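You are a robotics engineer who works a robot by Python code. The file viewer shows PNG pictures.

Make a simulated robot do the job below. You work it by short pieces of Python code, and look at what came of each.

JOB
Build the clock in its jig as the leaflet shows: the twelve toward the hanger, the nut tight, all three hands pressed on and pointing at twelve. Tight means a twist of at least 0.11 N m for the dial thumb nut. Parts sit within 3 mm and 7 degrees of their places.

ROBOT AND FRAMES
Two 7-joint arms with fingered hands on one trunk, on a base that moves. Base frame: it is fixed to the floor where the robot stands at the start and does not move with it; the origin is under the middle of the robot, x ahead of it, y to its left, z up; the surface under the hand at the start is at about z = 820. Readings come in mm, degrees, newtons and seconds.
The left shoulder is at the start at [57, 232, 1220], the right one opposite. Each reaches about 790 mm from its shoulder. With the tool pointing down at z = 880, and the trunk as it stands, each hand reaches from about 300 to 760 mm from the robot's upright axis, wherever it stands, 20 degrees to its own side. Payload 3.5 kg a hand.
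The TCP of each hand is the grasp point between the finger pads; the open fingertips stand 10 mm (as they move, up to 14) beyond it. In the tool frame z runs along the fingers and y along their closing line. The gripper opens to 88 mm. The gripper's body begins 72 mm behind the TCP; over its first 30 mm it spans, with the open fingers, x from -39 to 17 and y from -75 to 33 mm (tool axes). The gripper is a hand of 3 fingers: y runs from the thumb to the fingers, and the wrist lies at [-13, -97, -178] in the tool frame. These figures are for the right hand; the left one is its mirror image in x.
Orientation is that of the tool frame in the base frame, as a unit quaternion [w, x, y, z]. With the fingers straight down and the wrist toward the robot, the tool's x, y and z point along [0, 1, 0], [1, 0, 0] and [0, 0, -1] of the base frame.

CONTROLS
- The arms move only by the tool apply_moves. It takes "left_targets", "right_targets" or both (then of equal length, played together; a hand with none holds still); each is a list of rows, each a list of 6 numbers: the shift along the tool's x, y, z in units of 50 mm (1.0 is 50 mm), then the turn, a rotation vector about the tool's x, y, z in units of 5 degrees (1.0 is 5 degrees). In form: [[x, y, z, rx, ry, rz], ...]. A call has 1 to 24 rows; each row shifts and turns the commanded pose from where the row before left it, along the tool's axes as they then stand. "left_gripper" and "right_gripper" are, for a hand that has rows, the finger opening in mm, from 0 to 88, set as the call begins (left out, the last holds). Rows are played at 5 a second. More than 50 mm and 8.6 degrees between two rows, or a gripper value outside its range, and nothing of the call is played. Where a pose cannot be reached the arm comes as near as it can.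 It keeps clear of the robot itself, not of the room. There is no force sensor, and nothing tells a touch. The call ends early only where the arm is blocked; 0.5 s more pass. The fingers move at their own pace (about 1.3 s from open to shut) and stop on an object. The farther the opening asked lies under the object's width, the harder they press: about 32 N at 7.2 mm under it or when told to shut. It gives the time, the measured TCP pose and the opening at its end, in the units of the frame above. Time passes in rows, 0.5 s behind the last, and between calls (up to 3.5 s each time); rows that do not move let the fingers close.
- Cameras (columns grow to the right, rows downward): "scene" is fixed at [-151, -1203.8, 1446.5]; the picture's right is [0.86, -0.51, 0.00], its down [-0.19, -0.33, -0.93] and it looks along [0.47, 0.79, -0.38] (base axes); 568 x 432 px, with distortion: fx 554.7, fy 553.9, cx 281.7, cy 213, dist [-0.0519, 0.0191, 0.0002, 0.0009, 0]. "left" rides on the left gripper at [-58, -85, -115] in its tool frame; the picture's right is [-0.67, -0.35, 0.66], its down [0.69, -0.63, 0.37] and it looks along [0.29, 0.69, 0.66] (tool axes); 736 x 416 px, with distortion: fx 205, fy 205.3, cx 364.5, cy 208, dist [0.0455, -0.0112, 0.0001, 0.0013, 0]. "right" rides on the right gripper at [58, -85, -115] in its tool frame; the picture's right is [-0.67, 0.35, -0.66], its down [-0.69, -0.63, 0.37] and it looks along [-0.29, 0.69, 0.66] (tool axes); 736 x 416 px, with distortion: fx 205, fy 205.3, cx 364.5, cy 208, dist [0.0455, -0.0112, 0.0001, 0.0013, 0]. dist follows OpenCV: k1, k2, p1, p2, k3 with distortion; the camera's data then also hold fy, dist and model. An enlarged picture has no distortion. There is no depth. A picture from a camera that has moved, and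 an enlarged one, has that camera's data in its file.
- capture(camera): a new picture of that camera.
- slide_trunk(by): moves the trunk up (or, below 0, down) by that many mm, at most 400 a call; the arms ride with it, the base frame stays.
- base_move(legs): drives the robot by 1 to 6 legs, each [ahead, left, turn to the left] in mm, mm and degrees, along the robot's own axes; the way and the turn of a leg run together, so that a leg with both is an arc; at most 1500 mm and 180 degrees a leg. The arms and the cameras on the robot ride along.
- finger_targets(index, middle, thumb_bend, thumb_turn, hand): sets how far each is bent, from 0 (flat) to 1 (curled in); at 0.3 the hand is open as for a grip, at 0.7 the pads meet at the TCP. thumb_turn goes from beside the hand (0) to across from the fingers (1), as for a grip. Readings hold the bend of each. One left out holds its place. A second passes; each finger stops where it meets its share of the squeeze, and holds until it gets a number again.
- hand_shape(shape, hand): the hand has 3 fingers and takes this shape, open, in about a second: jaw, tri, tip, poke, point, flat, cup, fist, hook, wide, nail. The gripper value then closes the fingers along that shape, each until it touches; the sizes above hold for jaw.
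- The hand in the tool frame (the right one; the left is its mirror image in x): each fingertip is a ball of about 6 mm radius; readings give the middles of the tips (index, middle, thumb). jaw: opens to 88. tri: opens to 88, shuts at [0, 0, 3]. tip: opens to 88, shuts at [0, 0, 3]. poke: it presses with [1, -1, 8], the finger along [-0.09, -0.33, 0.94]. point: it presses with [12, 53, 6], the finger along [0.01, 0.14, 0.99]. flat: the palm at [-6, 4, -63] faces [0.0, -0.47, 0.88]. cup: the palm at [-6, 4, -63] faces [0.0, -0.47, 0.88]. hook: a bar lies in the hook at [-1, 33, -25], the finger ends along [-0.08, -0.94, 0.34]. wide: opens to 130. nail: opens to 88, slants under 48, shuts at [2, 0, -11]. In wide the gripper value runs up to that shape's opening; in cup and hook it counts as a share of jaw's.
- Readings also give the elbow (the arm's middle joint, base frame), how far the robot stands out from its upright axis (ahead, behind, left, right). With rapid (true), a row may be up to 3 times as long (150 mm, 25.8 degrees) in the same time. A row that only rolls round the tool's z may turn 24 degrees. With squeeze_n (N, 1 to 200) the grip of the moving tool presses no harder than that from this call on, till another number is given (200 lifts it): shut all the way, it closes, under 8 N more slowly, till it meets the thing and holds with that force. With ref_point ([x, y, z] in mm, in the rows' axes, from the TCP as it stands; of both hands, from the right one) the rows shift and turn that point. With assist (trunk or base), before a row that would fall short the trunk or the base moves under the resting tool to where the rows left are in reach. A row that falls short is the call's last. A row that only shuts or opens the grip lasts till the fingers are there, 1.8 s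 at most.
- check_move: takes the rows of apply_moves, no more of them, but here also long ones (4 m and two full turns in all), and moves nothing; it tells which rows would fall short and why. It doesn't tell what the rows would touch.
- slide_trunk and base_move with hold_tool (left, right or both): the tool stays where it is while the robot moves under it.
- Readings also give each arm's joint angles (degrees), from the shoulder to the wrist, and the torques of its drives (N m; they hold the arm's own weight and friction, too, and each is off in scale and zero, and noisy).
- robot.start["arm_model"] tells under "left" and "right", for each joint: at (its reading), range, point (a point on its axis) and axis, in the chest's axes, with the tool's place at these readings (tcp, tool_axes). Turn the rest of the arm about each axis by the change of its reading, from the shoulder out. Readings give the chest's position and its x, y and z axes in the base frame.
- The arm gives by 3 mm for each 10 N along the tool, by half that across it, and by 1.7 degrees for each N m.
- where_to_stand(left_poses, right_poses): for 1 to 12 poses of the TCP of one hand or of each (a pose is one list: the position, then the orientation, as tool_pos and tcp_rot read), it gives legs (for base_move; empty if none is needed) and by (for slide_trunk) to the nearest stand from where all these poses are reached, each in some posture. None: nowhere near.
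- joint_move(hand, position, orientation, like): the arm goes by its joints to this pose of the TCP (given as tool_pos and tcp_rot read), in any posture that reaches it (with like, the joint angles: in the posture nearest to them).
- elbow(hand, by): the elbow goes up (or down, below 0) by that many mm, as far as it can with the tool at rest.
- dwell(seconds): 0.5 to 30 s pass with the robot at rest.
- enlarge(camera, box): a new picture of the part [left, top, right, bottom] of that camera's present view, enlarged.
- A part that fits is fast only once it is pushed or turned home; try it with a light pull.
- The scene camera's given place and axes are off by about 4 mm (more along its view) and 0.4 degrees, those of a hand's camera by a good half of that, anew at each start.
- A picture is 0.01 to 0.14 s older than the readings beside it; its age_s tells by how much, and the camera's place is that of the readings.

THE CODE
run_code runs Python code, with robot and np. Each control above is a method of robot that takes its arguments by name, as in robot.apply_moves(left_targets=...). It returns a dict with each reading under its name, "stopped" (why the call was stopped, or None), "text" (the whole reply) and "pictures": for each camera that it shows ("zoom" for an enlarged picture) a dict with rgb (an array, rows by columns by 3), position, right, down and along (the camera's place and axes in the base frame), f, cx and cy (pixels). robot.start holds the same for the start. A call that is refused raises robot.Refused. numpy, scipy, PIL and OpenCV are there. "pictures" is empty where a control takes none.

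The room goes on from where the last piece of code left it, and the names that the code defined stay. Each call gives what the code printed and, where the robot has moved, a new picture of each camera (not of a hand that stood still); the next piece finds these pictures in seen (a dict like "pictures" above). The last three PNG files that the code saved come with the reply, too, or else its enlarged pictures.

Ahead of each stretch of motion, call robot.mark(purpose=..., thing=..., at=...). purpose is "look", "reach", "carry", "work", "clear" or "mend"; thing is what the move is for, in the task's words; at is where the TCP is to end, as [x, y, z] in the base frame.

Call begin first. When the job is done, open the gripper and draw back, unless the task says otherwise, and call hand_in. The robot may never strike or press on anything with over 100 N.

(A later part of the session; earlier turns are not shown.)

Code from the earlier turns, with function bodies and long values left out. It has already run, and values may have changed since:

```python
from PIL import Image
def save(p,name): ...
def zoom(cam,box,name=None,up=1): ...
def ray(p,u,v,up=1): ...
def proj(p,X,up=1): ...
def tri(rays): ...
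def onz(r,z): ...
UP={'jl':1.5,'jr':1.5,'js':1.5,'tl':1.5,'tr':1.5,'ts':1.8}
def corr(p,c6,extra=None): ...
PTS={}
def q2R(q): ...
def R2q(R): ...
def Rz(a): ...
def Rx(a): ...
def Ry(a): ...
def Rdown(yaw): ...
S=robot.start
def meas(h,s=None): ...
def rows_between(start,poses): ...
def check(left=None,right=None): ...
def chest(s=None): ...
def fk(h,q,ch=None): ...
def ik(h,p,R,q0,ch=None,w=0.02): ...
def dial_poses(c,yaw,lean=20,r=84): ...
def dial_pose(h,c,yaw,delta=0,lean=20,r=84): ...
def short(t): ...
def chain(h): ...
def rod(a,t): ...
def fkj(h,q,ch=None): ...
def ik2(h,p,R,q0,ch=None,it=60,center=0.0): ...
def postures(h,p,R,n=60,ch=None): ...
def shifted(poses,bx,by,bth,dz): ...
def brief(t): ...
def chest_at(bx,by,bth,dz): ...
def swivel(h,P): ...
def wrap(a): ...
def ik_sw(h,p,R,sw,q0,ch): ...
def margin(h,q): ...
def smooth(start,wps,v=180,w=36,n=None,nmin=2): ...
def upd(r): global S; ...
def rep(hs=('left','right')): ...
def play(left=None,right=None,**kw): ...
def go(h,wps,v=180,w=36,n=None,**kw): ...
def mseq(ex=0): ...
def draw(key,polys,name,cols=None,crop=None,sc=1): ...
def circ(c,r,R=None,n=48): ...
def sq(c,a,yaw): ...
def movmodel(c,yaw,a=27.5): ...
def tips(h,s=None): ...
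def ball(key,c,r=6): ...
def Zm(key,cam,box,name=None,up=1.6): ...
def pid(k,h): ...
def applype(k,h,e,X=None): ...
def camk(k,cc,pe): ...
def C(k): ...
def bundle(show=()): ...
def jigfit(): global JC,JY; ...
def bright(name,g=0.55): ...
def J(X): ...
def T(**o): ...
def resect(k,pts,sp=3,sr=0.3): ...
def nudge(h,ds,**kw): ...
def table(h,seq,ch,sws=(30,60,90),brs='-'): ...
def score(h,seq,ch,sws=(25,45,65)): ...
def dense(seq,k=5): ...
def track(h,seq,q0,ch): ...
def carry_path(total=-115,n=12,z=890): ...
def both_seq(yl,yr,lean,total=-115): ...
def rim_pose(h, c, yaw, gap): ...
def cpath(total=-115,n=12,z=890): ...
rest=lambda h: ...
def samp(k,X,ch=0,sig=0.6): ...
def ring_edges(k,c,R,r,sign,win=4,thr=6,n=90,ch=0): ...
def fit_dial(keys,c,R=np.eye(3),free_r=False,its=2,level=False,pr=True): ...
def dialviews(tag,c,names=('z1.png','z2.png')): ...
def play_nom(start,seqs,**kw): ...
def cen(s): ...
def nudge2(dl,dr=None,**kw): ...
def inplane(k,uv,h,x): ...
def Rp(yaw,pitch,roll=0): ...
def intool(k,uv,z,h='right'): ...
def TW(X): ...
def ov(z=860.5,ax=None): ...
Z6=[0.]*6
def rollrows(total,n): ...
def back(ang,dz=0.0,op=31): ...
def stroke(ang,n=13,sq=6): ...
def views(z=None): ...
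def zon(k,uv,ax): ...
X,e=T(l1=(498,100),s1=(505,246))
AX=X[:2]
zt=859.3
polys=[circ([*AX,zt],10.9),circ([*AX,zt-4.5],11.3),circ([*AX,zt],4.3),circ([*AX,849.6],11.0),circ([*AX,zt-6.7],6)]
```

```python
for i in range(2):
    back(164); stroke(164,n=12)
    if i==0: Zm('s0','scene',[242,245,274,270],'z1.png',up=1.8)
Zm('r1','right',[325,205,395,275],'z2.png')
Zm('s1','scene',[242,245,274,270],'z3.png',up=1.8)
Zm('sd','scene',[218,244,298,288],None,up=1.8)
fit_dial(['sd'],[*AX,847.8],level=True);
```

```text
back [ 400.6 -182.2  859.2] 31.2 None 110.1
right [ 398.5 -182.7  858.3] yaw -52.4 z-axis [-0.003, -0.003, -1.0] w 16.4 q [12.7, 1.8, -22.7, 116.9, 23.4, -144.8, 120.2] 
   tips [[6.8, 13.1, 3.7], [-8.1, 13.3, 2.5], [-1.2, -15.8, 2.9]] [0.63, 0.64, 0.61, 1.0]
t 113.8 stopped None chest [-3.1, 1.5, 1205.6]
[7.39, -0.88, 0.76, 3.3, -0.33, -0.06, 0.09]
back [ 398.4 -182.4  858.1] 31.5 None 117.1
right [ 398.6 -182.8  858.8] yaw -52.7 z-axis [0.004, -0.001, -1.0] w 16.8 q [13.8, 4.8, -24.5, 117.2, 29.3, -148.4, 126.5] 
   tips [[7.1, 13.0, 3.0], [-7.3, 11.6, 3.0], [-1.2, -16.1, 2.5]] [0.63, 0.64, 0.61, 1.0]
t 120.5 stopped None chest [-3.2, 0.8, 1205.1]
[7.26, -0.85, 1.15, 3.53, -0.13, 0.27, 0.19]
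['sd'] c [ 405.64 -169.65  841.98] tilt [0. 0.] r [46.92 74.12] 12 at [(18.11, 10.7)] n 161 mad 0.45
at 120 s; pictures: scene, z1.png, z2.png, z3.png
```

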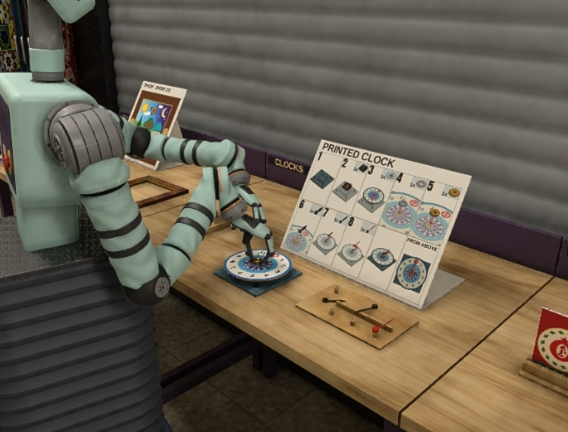

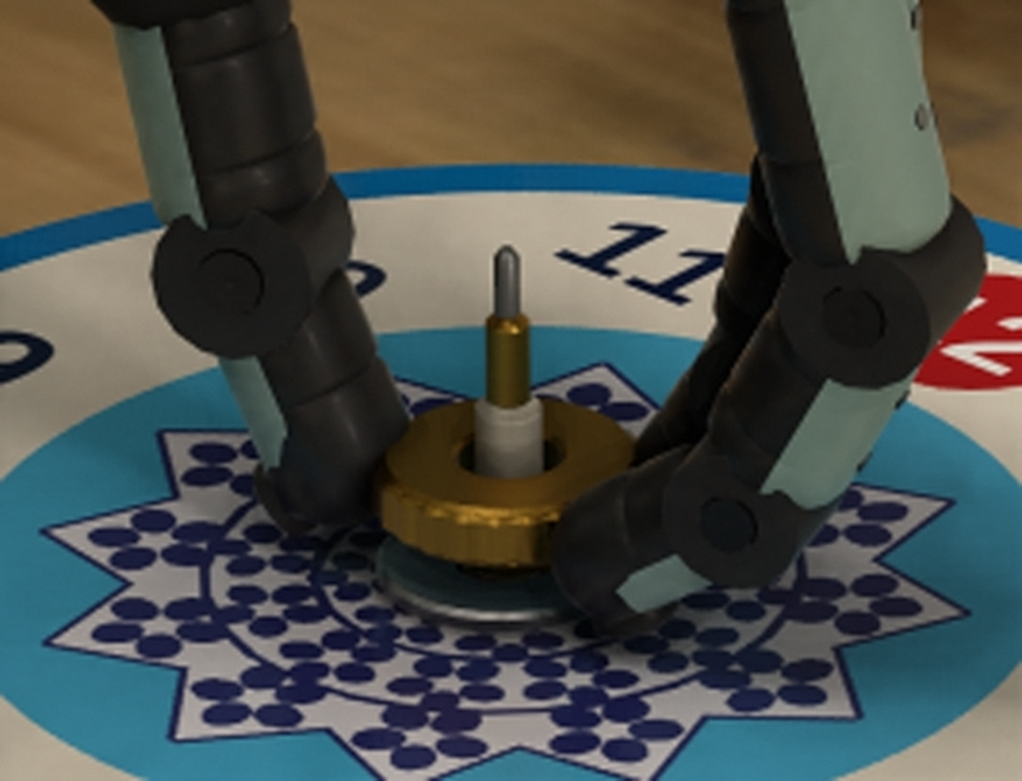

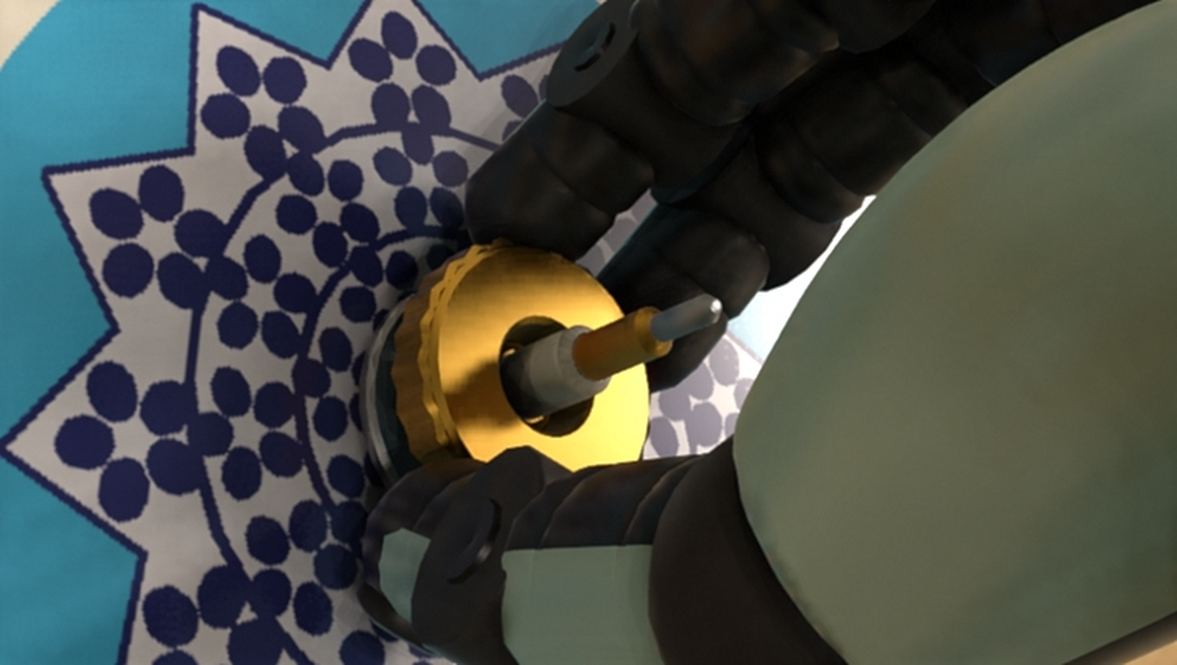

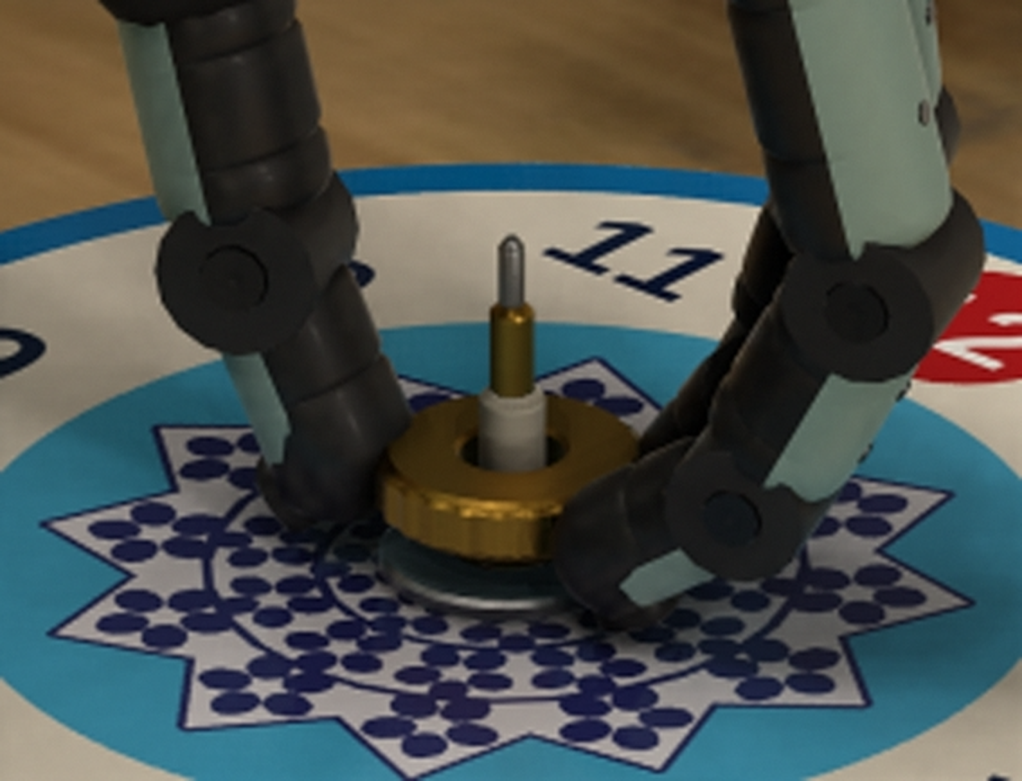

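```python
Zm('l1','left',[400,95,455,145],'z1.png')
Zm('ld','left',[385,75,485,175],'z2.png')
fit_dial(['ld'],[*AX,847.8]);
fit_dial(['ld','sd'],[*AX,847.8]);
bright('z2.png',0.7)
```

```text
['ld'] c [ 400.47 -184.24  848.21] tilt [0.75 0.25] r [46.92 74.12] 12 at [(20.03, 11.0)] n 149 mad 0.08
['ld', 'sd'] c [ 399.63 -182.04  849.17] tilt [0.39 0.34] r [46.92 74.12] 12 at [(19.72, 10.9), (19.24, 10.8)] n 291 mad 0.33
at 120 s; pictures: z1.png, z2.png
```

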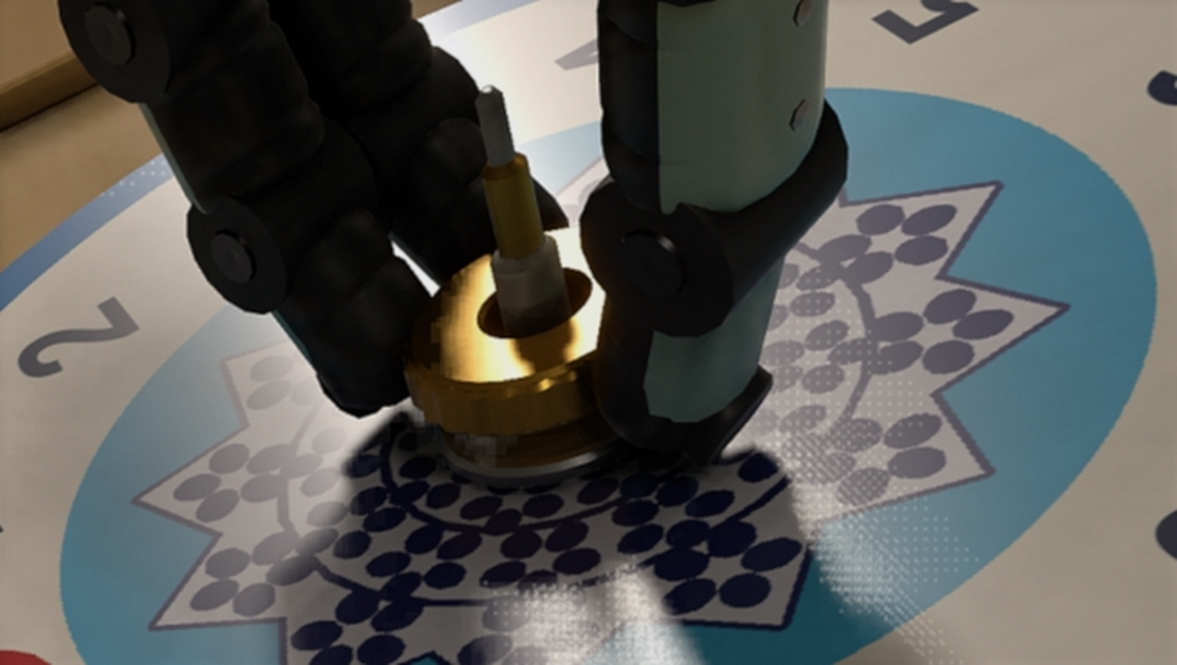

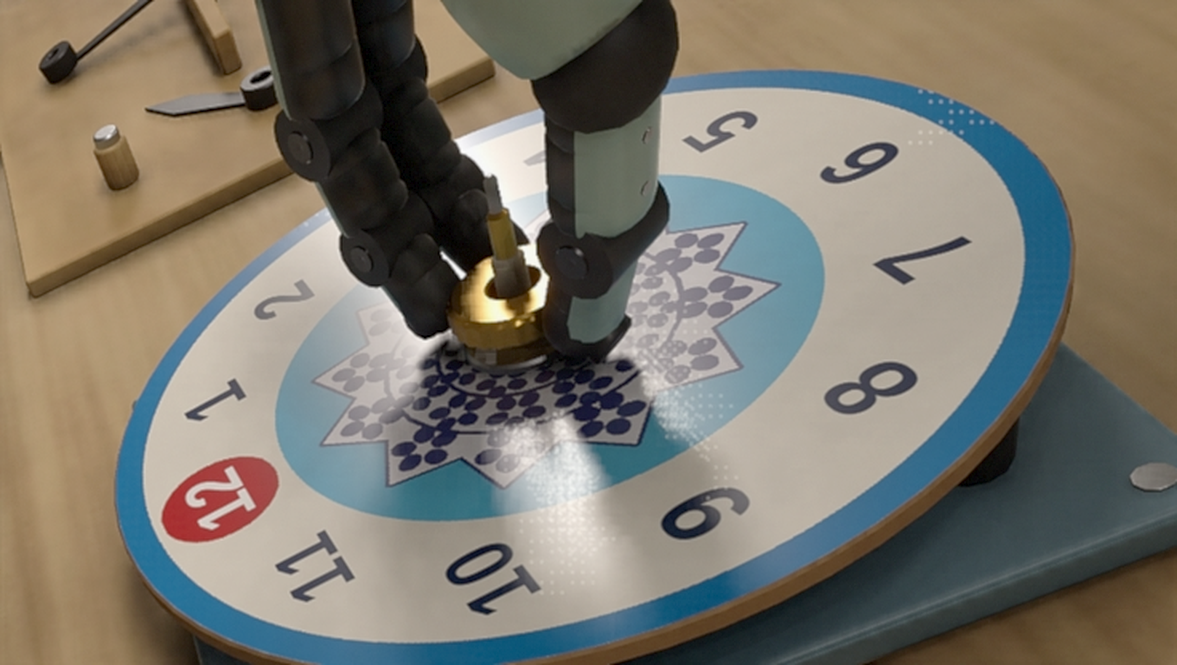

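```python
def dialang(name=None):
    Zm('ld','left',[385,75,485,175],name)
    c,R,_,a=fit_dial(['ld'],[*AX,847.8],level=True)
    return a
dialang()
r=upd(robot.apply_moves(right_targets=[Z6],right_gripper=31)); print(meas('right')[0])
dialang()
Zm('l0','left',[400,95,455,145],'z1.png')
r=upd(robot.apply_moves(right_targets=[[0,0,-2/50,0,0,-1.6]]+rollrows(-156,8))); print(meas('right')[0])
dialang('z2.png')
Zm('r1','right',[325,205,395,275],'z3.png')
```

```text
['ld'] c [ 400.58 -184.56  847.66] tilt [0. 0.] r [46.92 74.12] 12 at [(20.91, 11.1)] n 139 mad 0.26
[ 400.  -182.1  859. ]
['ld'] c [ 400.26 -184.04  847.47] tilt [0. 0.] r [46.92 74.12] 12 at [(20.1, 11.0)] n 145 mad 0.10
[ 398.  -182.9  861.3]
['ld'] c [ 400.51 -182.76  847.01] tilt [0. 0.] r [46.92 74.12] 12 at [(19.82, 11.0)] n 143 mad 0.10
at 125 s; pictures: scene, right, z1.png, z2.png, z3.png
```

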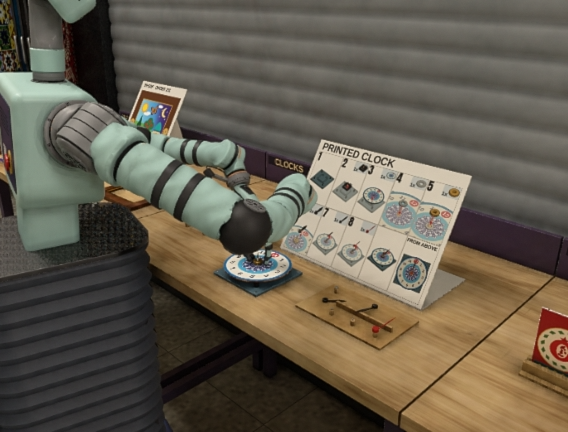

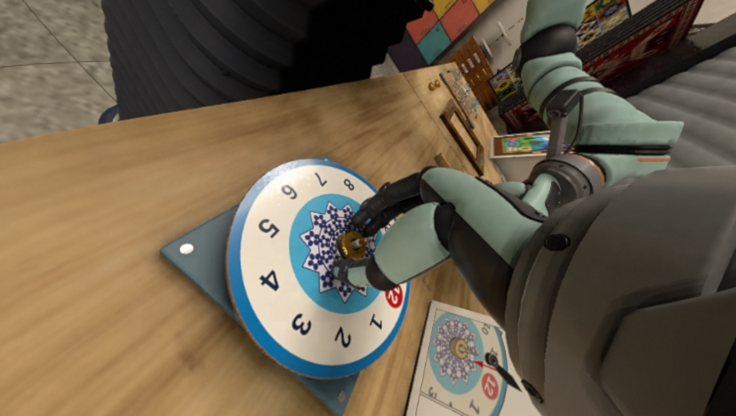

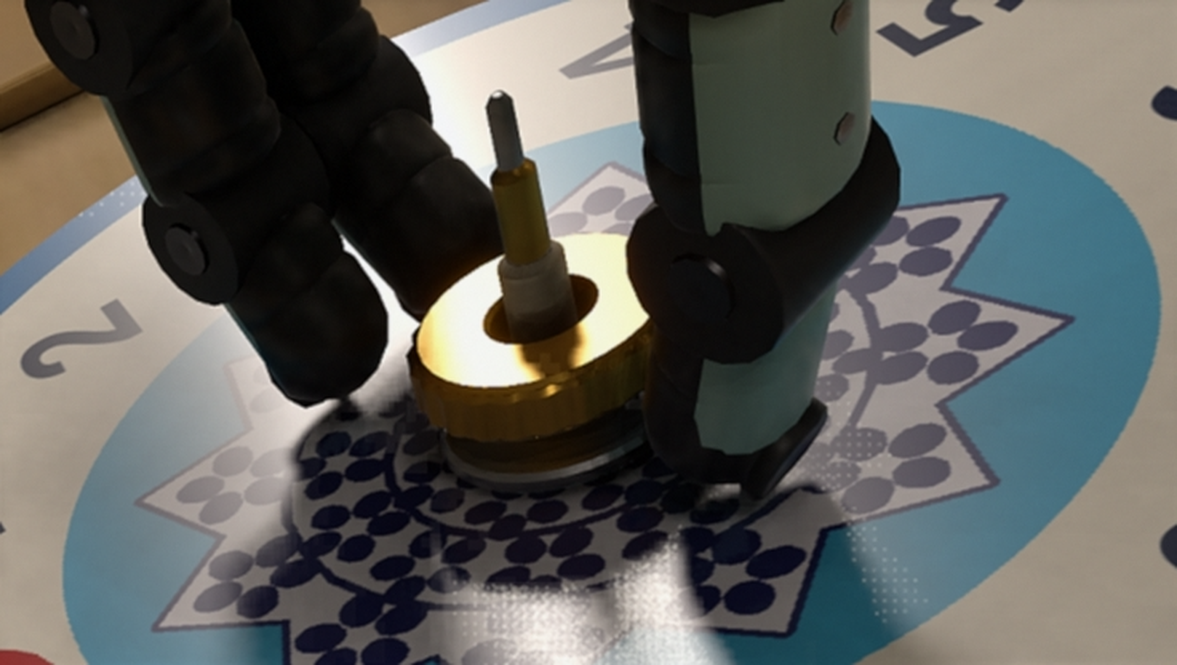

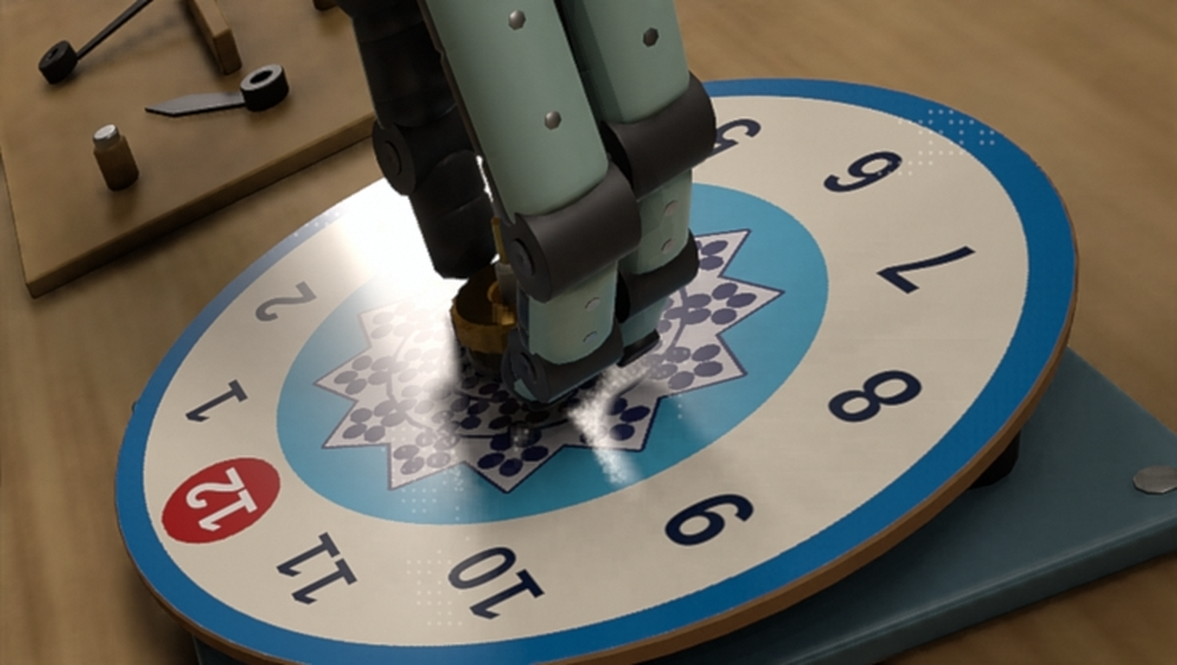

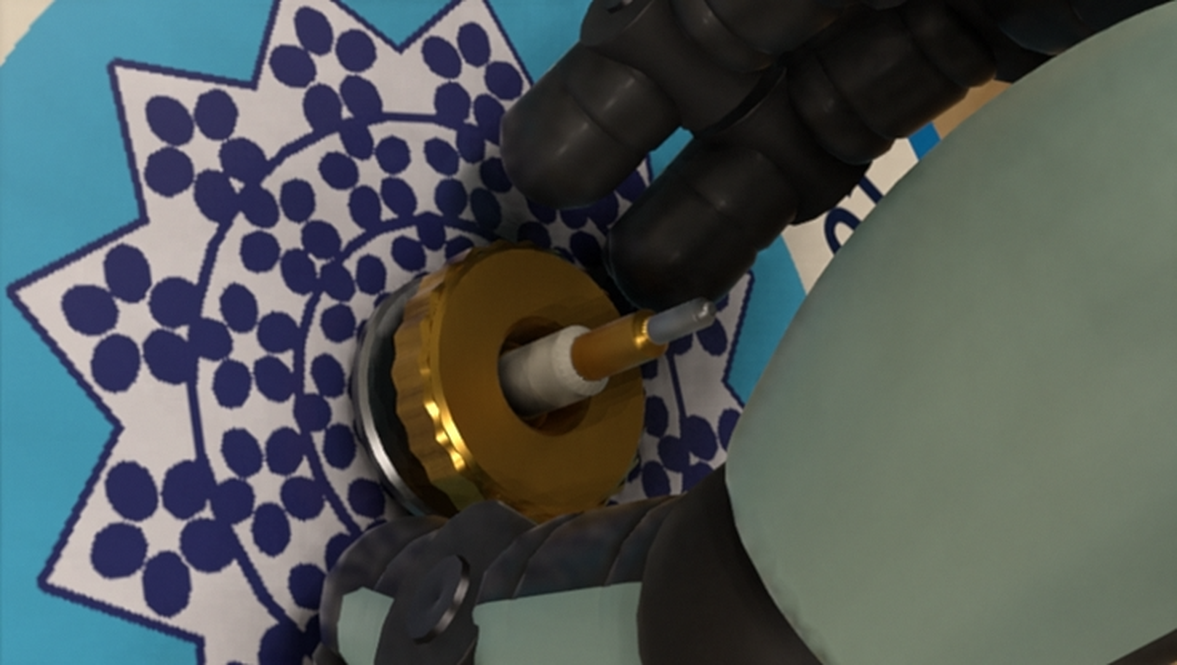

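```python
Zm('rd','right',[200,140,440,390],'z1.png')
c,R,_,a=fit_dial(['rd'],[*AX,847.8],its=3)
Zm('sd','scene',[218,244,298,288],'z2.png',up=1.8)
fit_dial(['ld','sd'],[*AX,847.8]);
print(meas('right')[0], {k:v for k,v in PTS.items() if 'post' in k or 'screw' in k})
print(robot.start['arm_model']['right'])
```

```text
['rd'] c [ 398.36 -180.74  846.23] tilt [ 0.   -0.01] r [46.92 74.12] 12 at [(19.79, 10.8)] n 137 mad 0.03
['ld', 'sd'] c [ 399.98 -180.92  848.11] tilt [-0.38 -0.32] r [46.92 74.12] 12 at [(20.27, 10.9), (18.93, 10.9)] n 279 mad 0.36
[ 398.  -182.9  861.3] {'screwFR': array([ 479.99, -230.3 ,  828.41]), 'screwFL': array([ 447.7 , -100.47,  828.41]), 'screwNL': array([ 318.01, -132.81,  828.38]), 'screwNR': array([ 350.05, -262.52,  828.44]), 'postFR': array([ 459.06, -218.17,  843.33]), 'postFL': array([ 435.33, -121.22,  843.42]), 'postNL': array([ 338.56, -144.95,  843.44]), 'postNR': array([ 362.31, -242.13,  843.47])}
{'at': [9.85, 144.17, -42.99, 134.22, 11.13, -3.14, 119.14], 'range': [[-66.0, 170.0], [-23.0, 147.0], [-147.0, 147.0], [2.0, 144.0], [-164.0, 164.0], [-164.0, 164.0], [-172.0, 172.0]], 'point': [[37.5, -171.5, 1.3], [40.9, -238.8, 1.6], [31.5, -291.8, 74.1], [33.0, -430.4, 235.6], [107.3, -449.2, 177.9], [234.9, -441.2, 31.5], [272.0, -441.2, -9.2]], 'axis': [[-0.0007, -0.955, 0.2967], [-0.9849, -0.0507, -0.1653], [-0.1046, -0.587, 0.8028], [0.5708, 0.6256, 0.5318], [0.6566, 0.0411, -0.7531], [0.8958, 0.4218, 0.1399], [0.674, -0.0006, -0.7387]], 'slides': [False, False, False, False, False, False, False], 'tcp': [348.0, -428.6, -136.5], 'tool_axes': [[-0.0001, 1.0, -0.001], [0.9956, 0.0002, 0.0937], [0.0937, -0.0009, -0.9956]]}
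at 125 s; pictures: z1.png, z2.png
```

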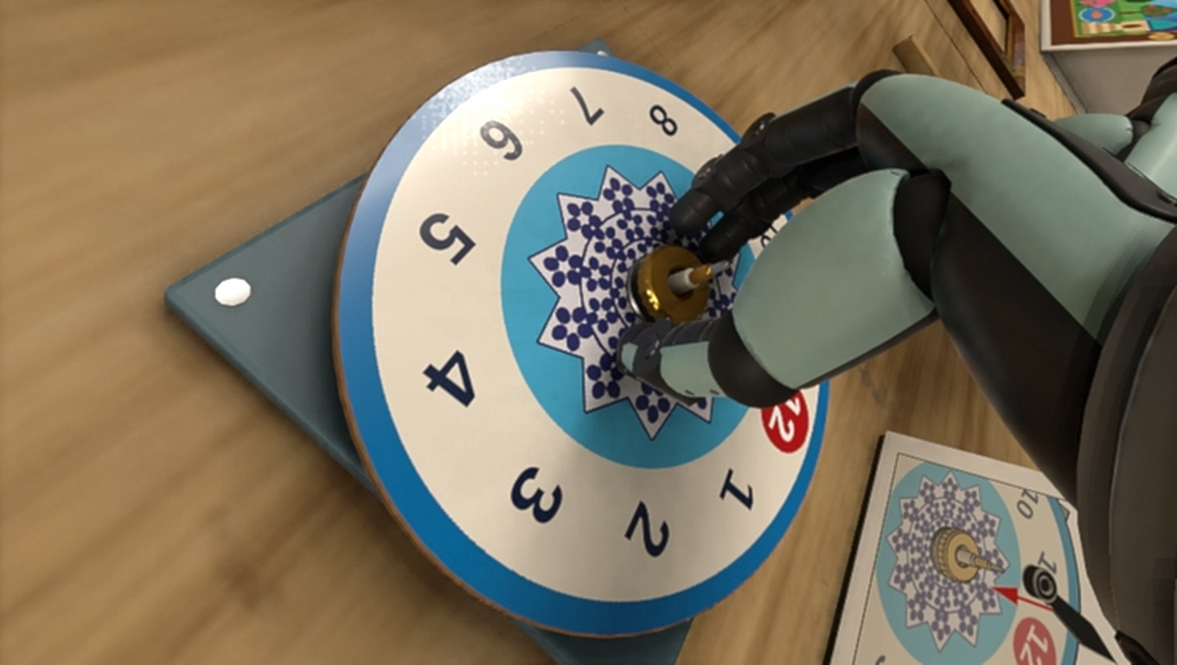

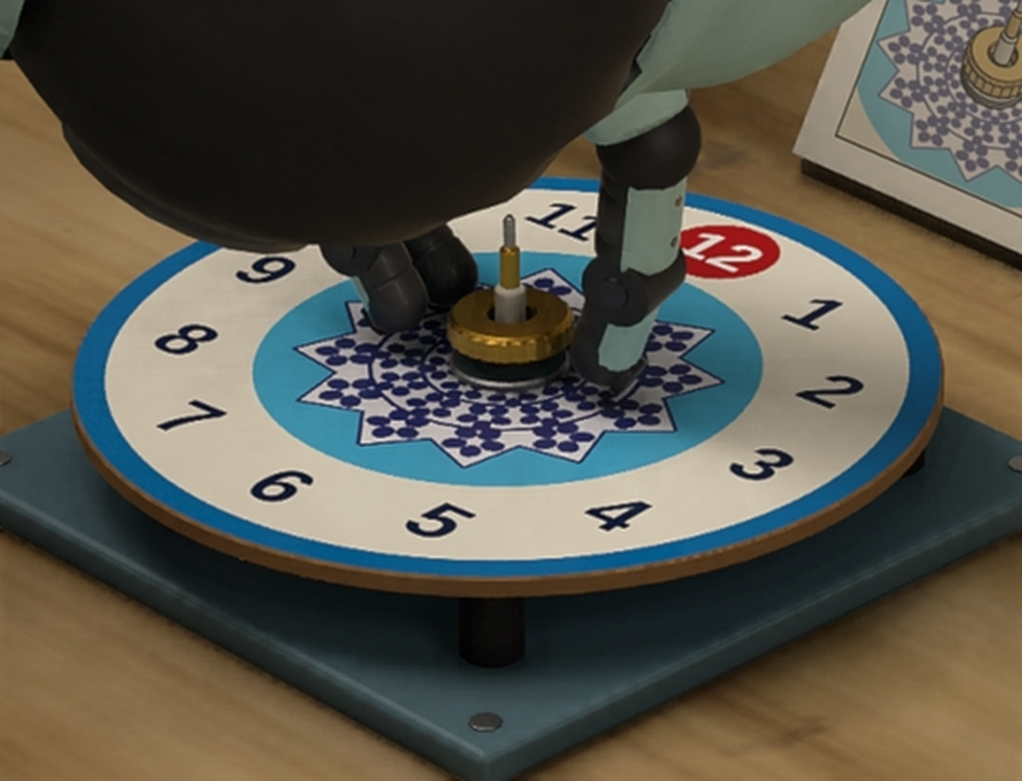

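```python
robot.mark(purpose='mend',thing='dial',at=[399.3,-182.2,855])
rows=[[0,0,d/50,0,0,0] for d in (0.5,1,2,2,1.3)]+[Z6]+[[0,0,0,0,0,a/5] for a in (1.5,3,1.5)]
r=upd(robot.apply_moves(right_targets=rows,right_gripper=86))
rep(['right'])
dialang('z2.png')
Zm('rd','right',[200,140,440,390],'z1.png')
c,R,_,a=fit_dial(['rd'],[*AX,847.8],its=3)
Zm('sd','scene',[218,244,298,288],'z3.png',up=1.8)
```

```text
right [ 399.2 -179.5  856.6] yaw 106.2 z-axis [-0.003, 0.004, -1.0] w 86.1 q [42.0, 55.9, -50.1, 98.9, 122.0, -80.2, -47.1] 
   tips [[7.2, 48.3, 2.3], [-7.8, 49.5, 1.9], [-0.1, -49.4, 1.0]] [0.31, 0.3, 0.3, 0.97]
t 127.4 stopped None chest [-3.1, -0.9, 1205.3]
['ld'] c [ 399.64 -181.59  847.6 ] tilt [0. 0.] r [46.92 74.12] 12 at [(17.75, 11.1)] n 134 mad 0.21
['rd'] c [ 397.69 -179.04  847.41] tilt [-0.06  0.58] r [46.92 74.12] 12 at [(17.41, 10.8)] n 136 mad 0.10
at 127 s; pictures: scene, right, z2.png, z1.png, z3.png
```

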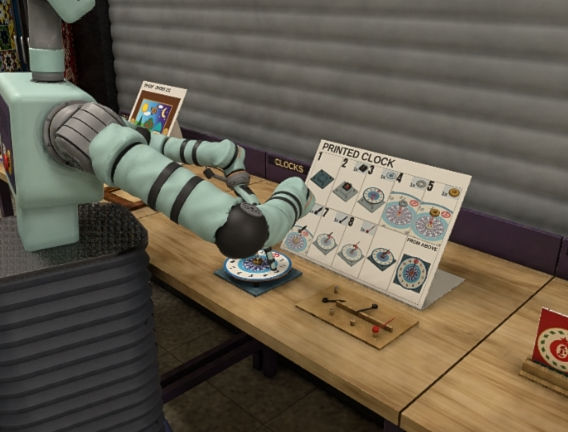

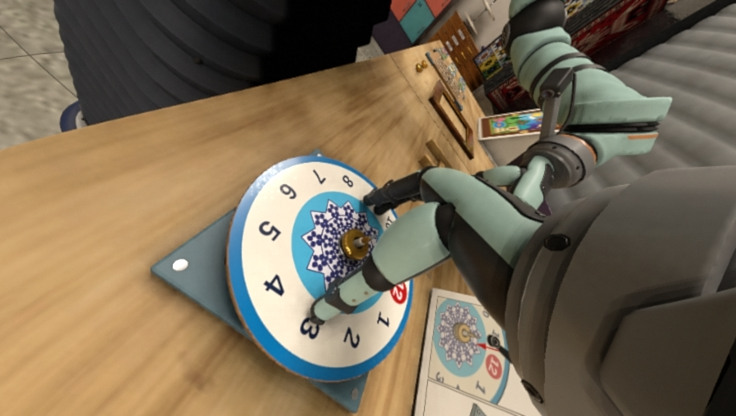

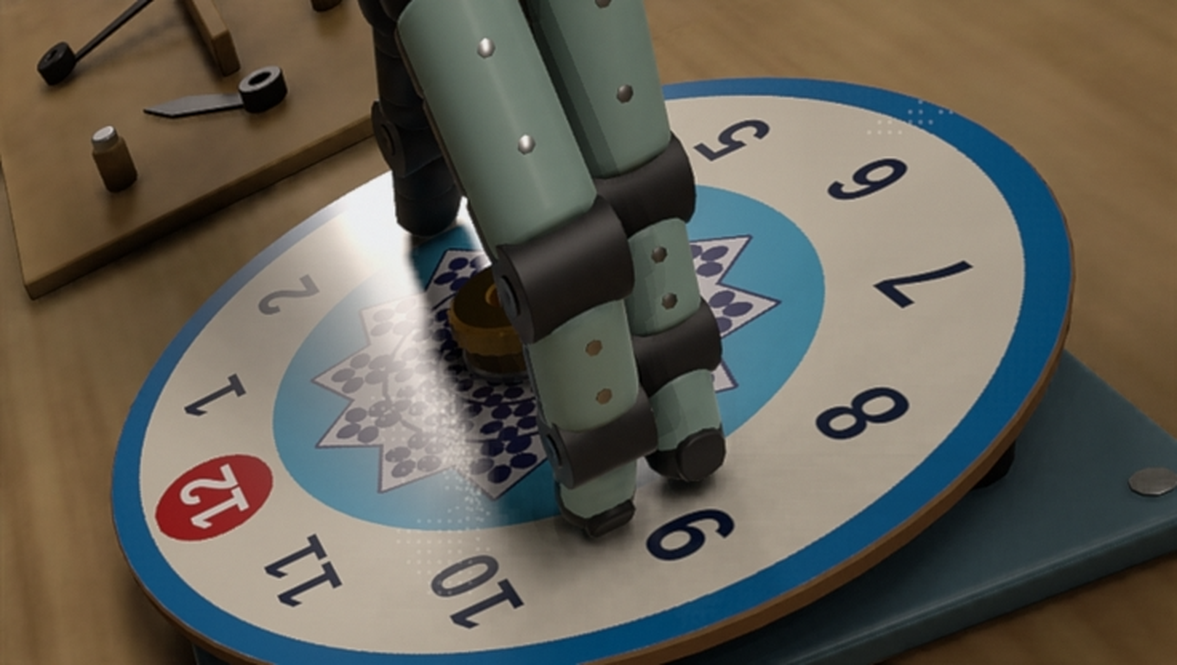

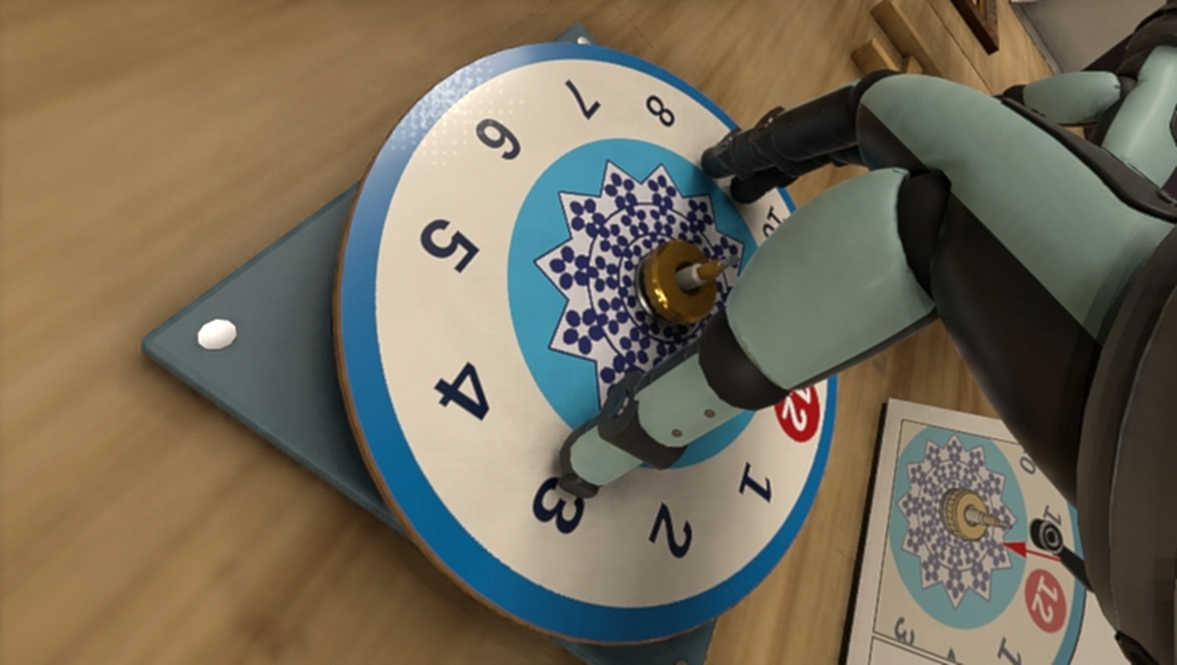

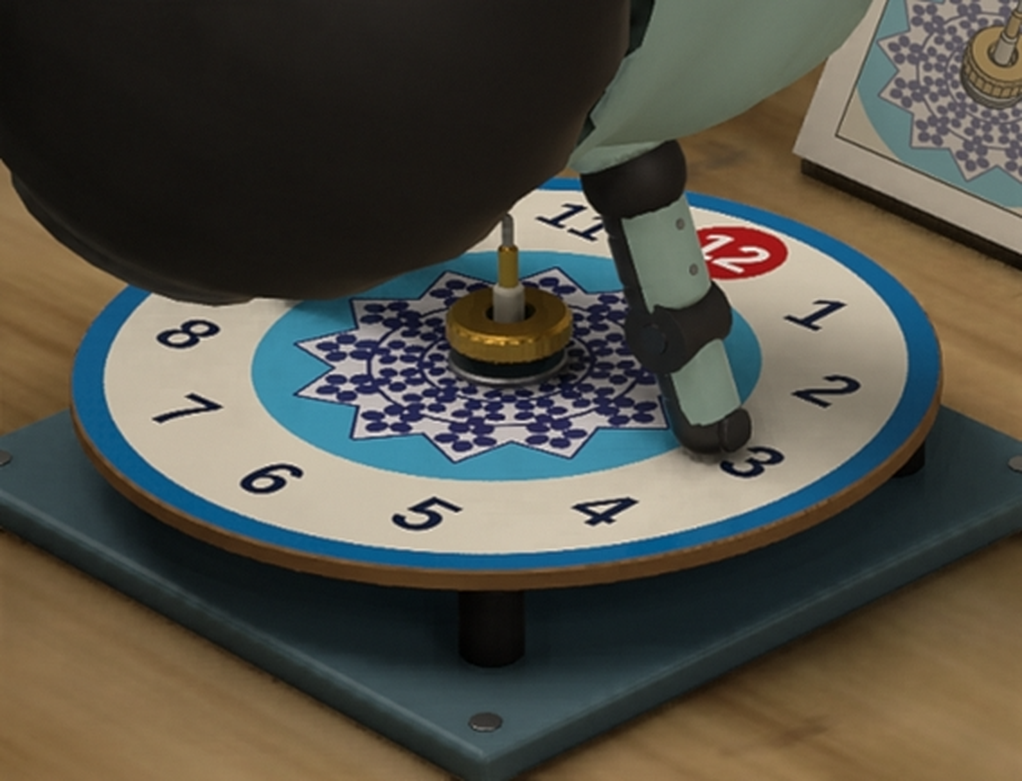

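```python
rows=[[0,0,0.3/50,0,0,1.2/5],[0,0,0,0,0,2.1/5],[0,0,0,0,0,1.2/5]]
r=upd(robot.apply_moves(right_targets=rows))
rep(['right'])
dialang('z2.png')
Zm('rd','right',[200,140,440,390],None)
c,R,_,a=fit_dial(['rd'],[*AX,847.8],its=3)
```

```text
right [ 398.7 -179.8  857.1] yaw 101.7 z-axis [-0.003, 0.006, -1.0] w 85.2 q [40.8, 56.9, -49.5, 100.6, 119.5, -76.9, -43.9] 
   tips [[7.2, 48.3, 2.3], [-7.3, 50.4, 4.5], [0.0, -49.4, 0.9]] [0.31, 0.3, 0.1, 0.98]
t 128.4 stopped None chest [-3.4, -0.7, 1205.3]
['ld'] c [ 400.   -181.5   847.82] tilt [0. 0.] r [46.92 74.12] 12 at [(14.68, 11.1)] n 137 mad 0.25
['rd'] c [ 399.33 -179.21  847.44] tilt [-0.09  0.6 ] r [46.92 74.12] 12 at [(14.62, 10.8)] n 138 mad 0.05
at 128 s; pictures: scene, right, z2.png
```

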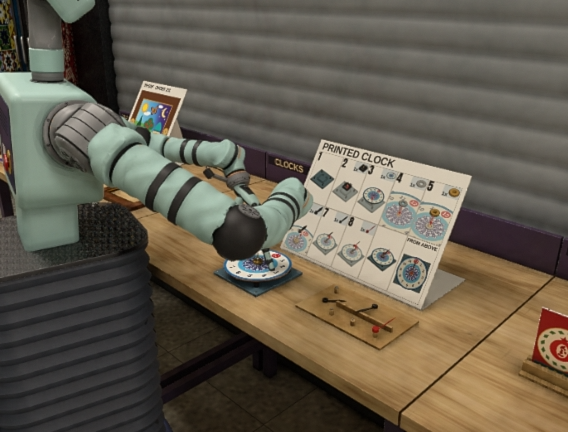

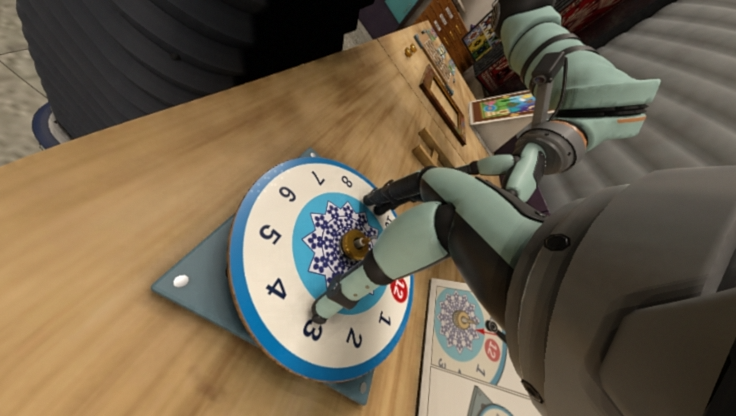

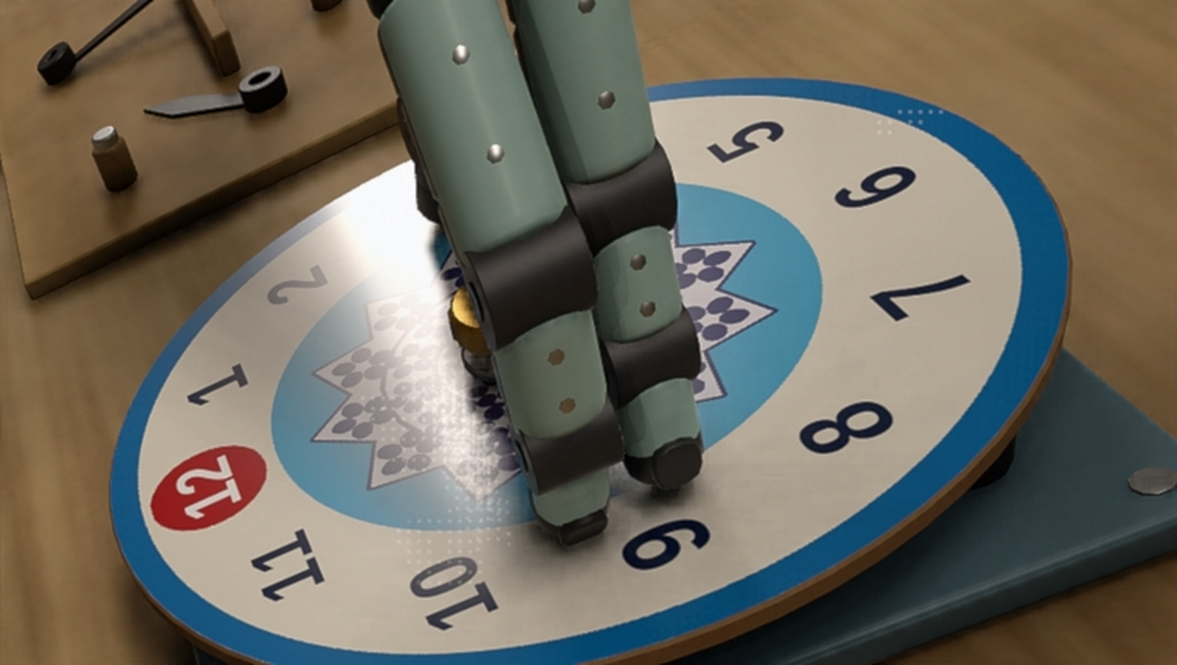

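```python
robot.mark(purpose='work',thing='thumb nut',at=[399.3,-182.2,859])
r=upd(robot.apply_moves(right_targets=[[0,0,-3/50,0,0,0],[0,0,-2/50,0,0,0]]))
print(meas('right')[0])
r=upd(robot.apply_moves(right_targets=[Z6],right_gripper=31,squeeze_n=200))
print(meas('right')[0])
Zm('rd','right',[200,140,440,390],None)
c,R,_,a=fit_dial(['rd'],[*AX,847.8],its=3)
Zm('r1','right',[325,205,395,275],'z1.png')
Zm('s1','scene',[242,245,274,270],'z3.png',up=1.8)
dialang('z2.png')
```

```text
[ 400.1 -181.6  858.7]
[ 400.2 -181.6  858.7]
['rd'] c [ 398.55 -179.3   846.47] tilt [-0.   -0.13] r [46.92 74.12] 12 at [(12.62, 10.7)] n 135 mad 0.01
['ld'] c [ 398.89 -182.62  846.36] tilt [0. 0.] r [46.92 74.12] 12 at [(13.01, 11.0)] n 145 mad 0.09
at 131 s; pictures: scene, right, z1.png, z3.png, z2.png
```

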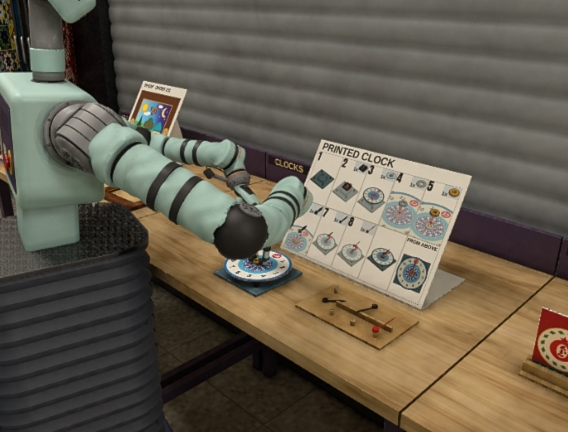

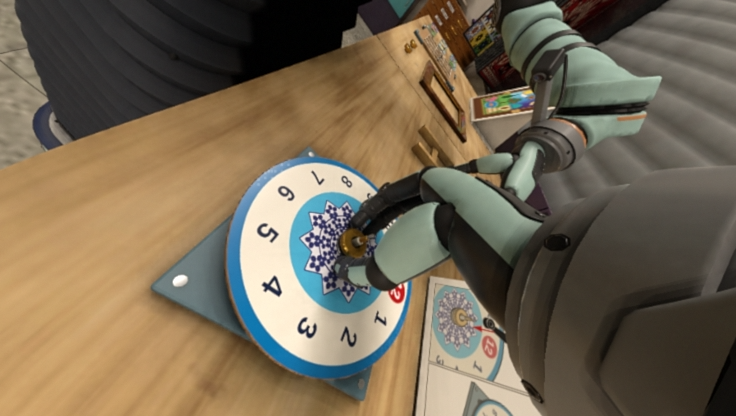

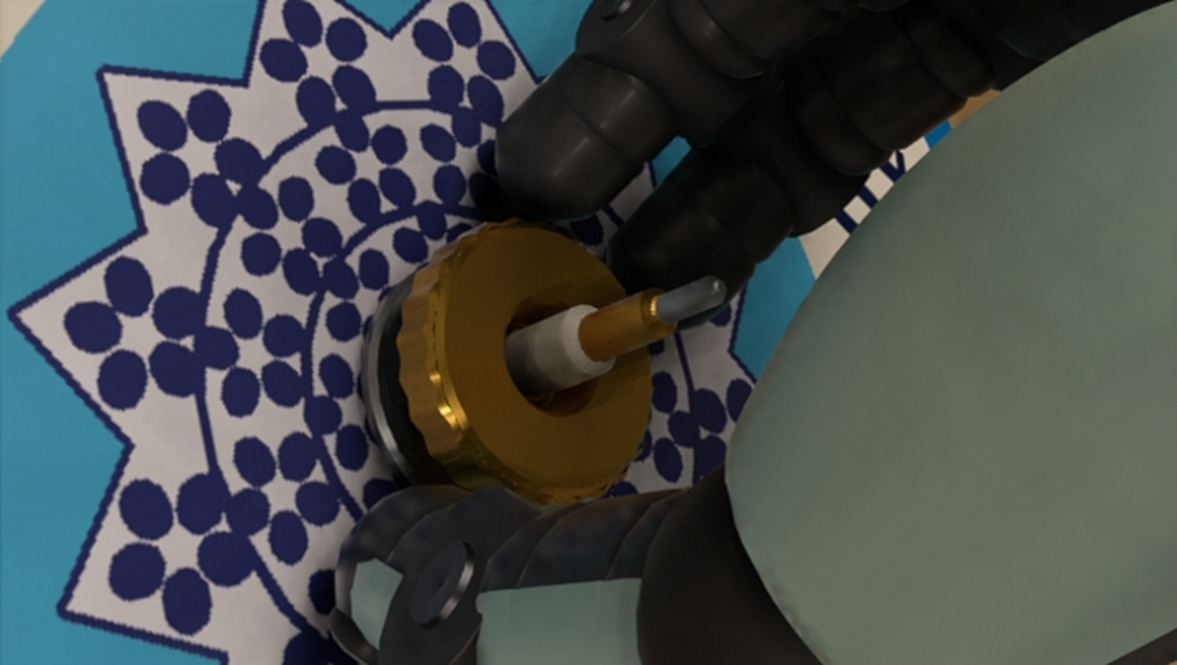

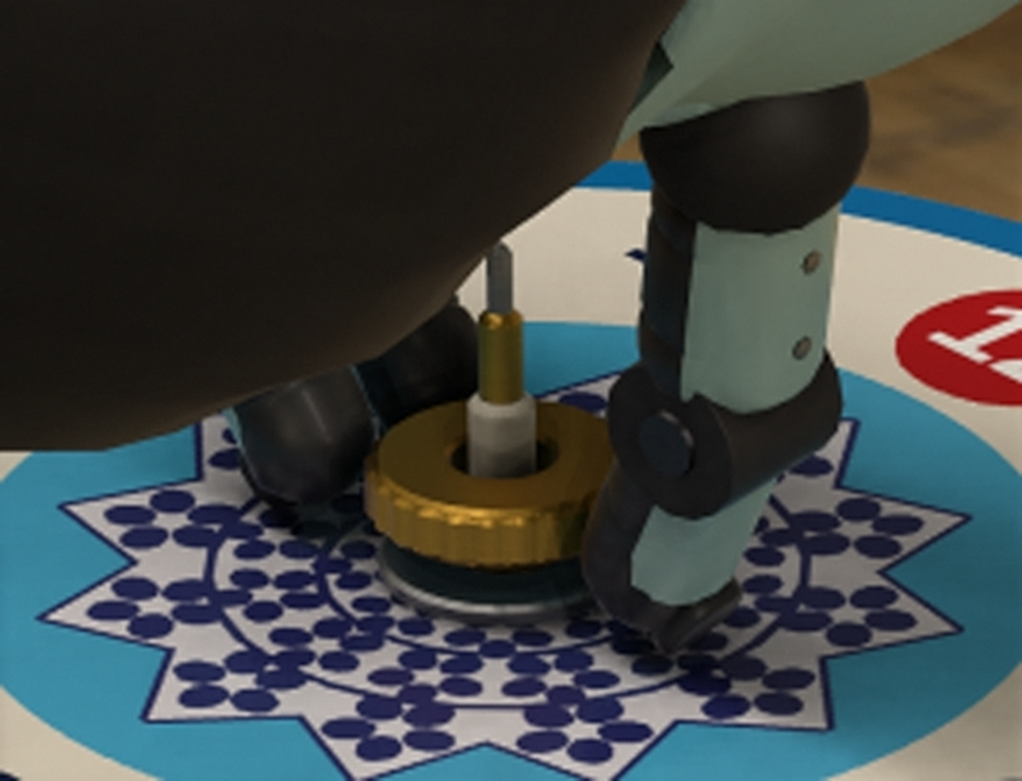

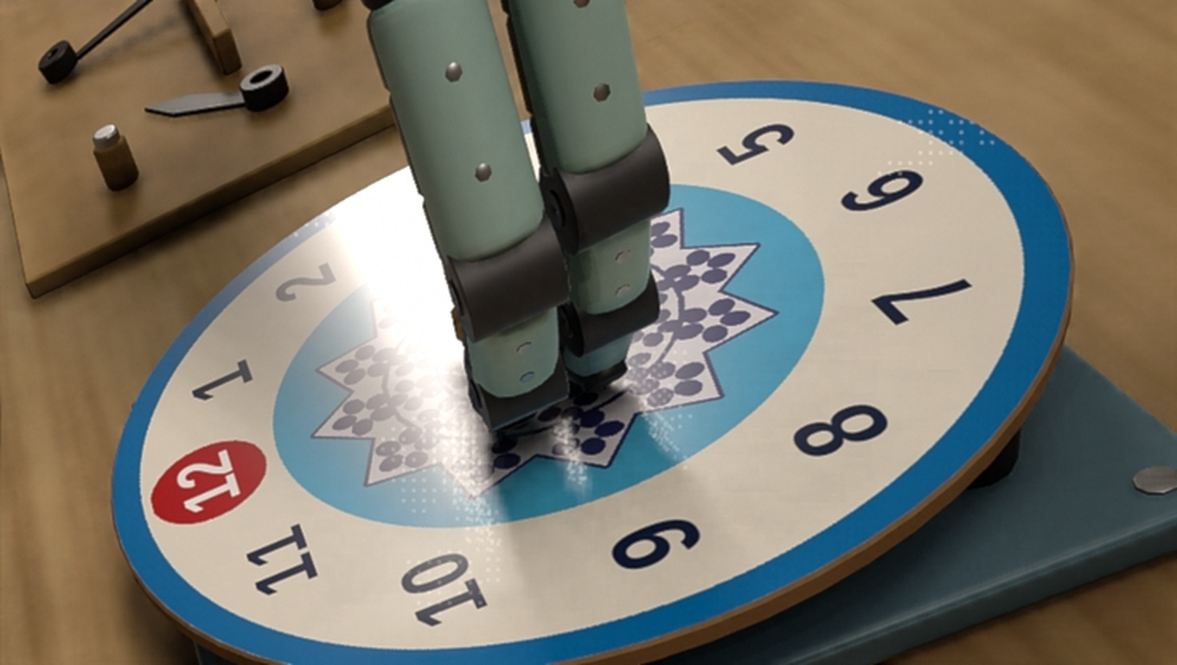

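```python
for z in (-20,-19,-18): print(intool('r1',(723,286),z))
for z in (0,1,2): print(intool('r1',(551,352),z))
print(tips('right'), S['right_fingertips'])
Zm('l1','left',[400,95,455,145],None)
for k,n in (('l1','z1.png'),('r1','z2.png'),('s1','z3.png')):
    tp=tips('right')
    im=draw(k,[ball(k,t) for t in tp]+[np.array([[t[0],t[1],847.8]]) for t in tp]+[circ([398.9,-181.8,858.3],11)],None)
    im=(255*(im/255.)**0.6).astype(np.uint8); Image.fromarray(im).save(n)
```

```text
[  2.23   1.34 -20.  ]
[  1.63   2.27 -19.  ]
[  1.03   3.2  -18.  ]
[2.14 1.92 0.  ]
[1.64 2.69 1.  ]
[1.14 3.47 2.  ]
[[ 390.27 -163.5   855.64]
 [ 402.96 -160.17  854.41]
 [ 404.96 -202.48  856.18]] [[6.2, 19.7, 3.0], [-6.9, 20.5, 4.2], [-0.6, -21.4, 2.6]]
at 131 s; pictures: z1.png, z2.png, z3.png
```

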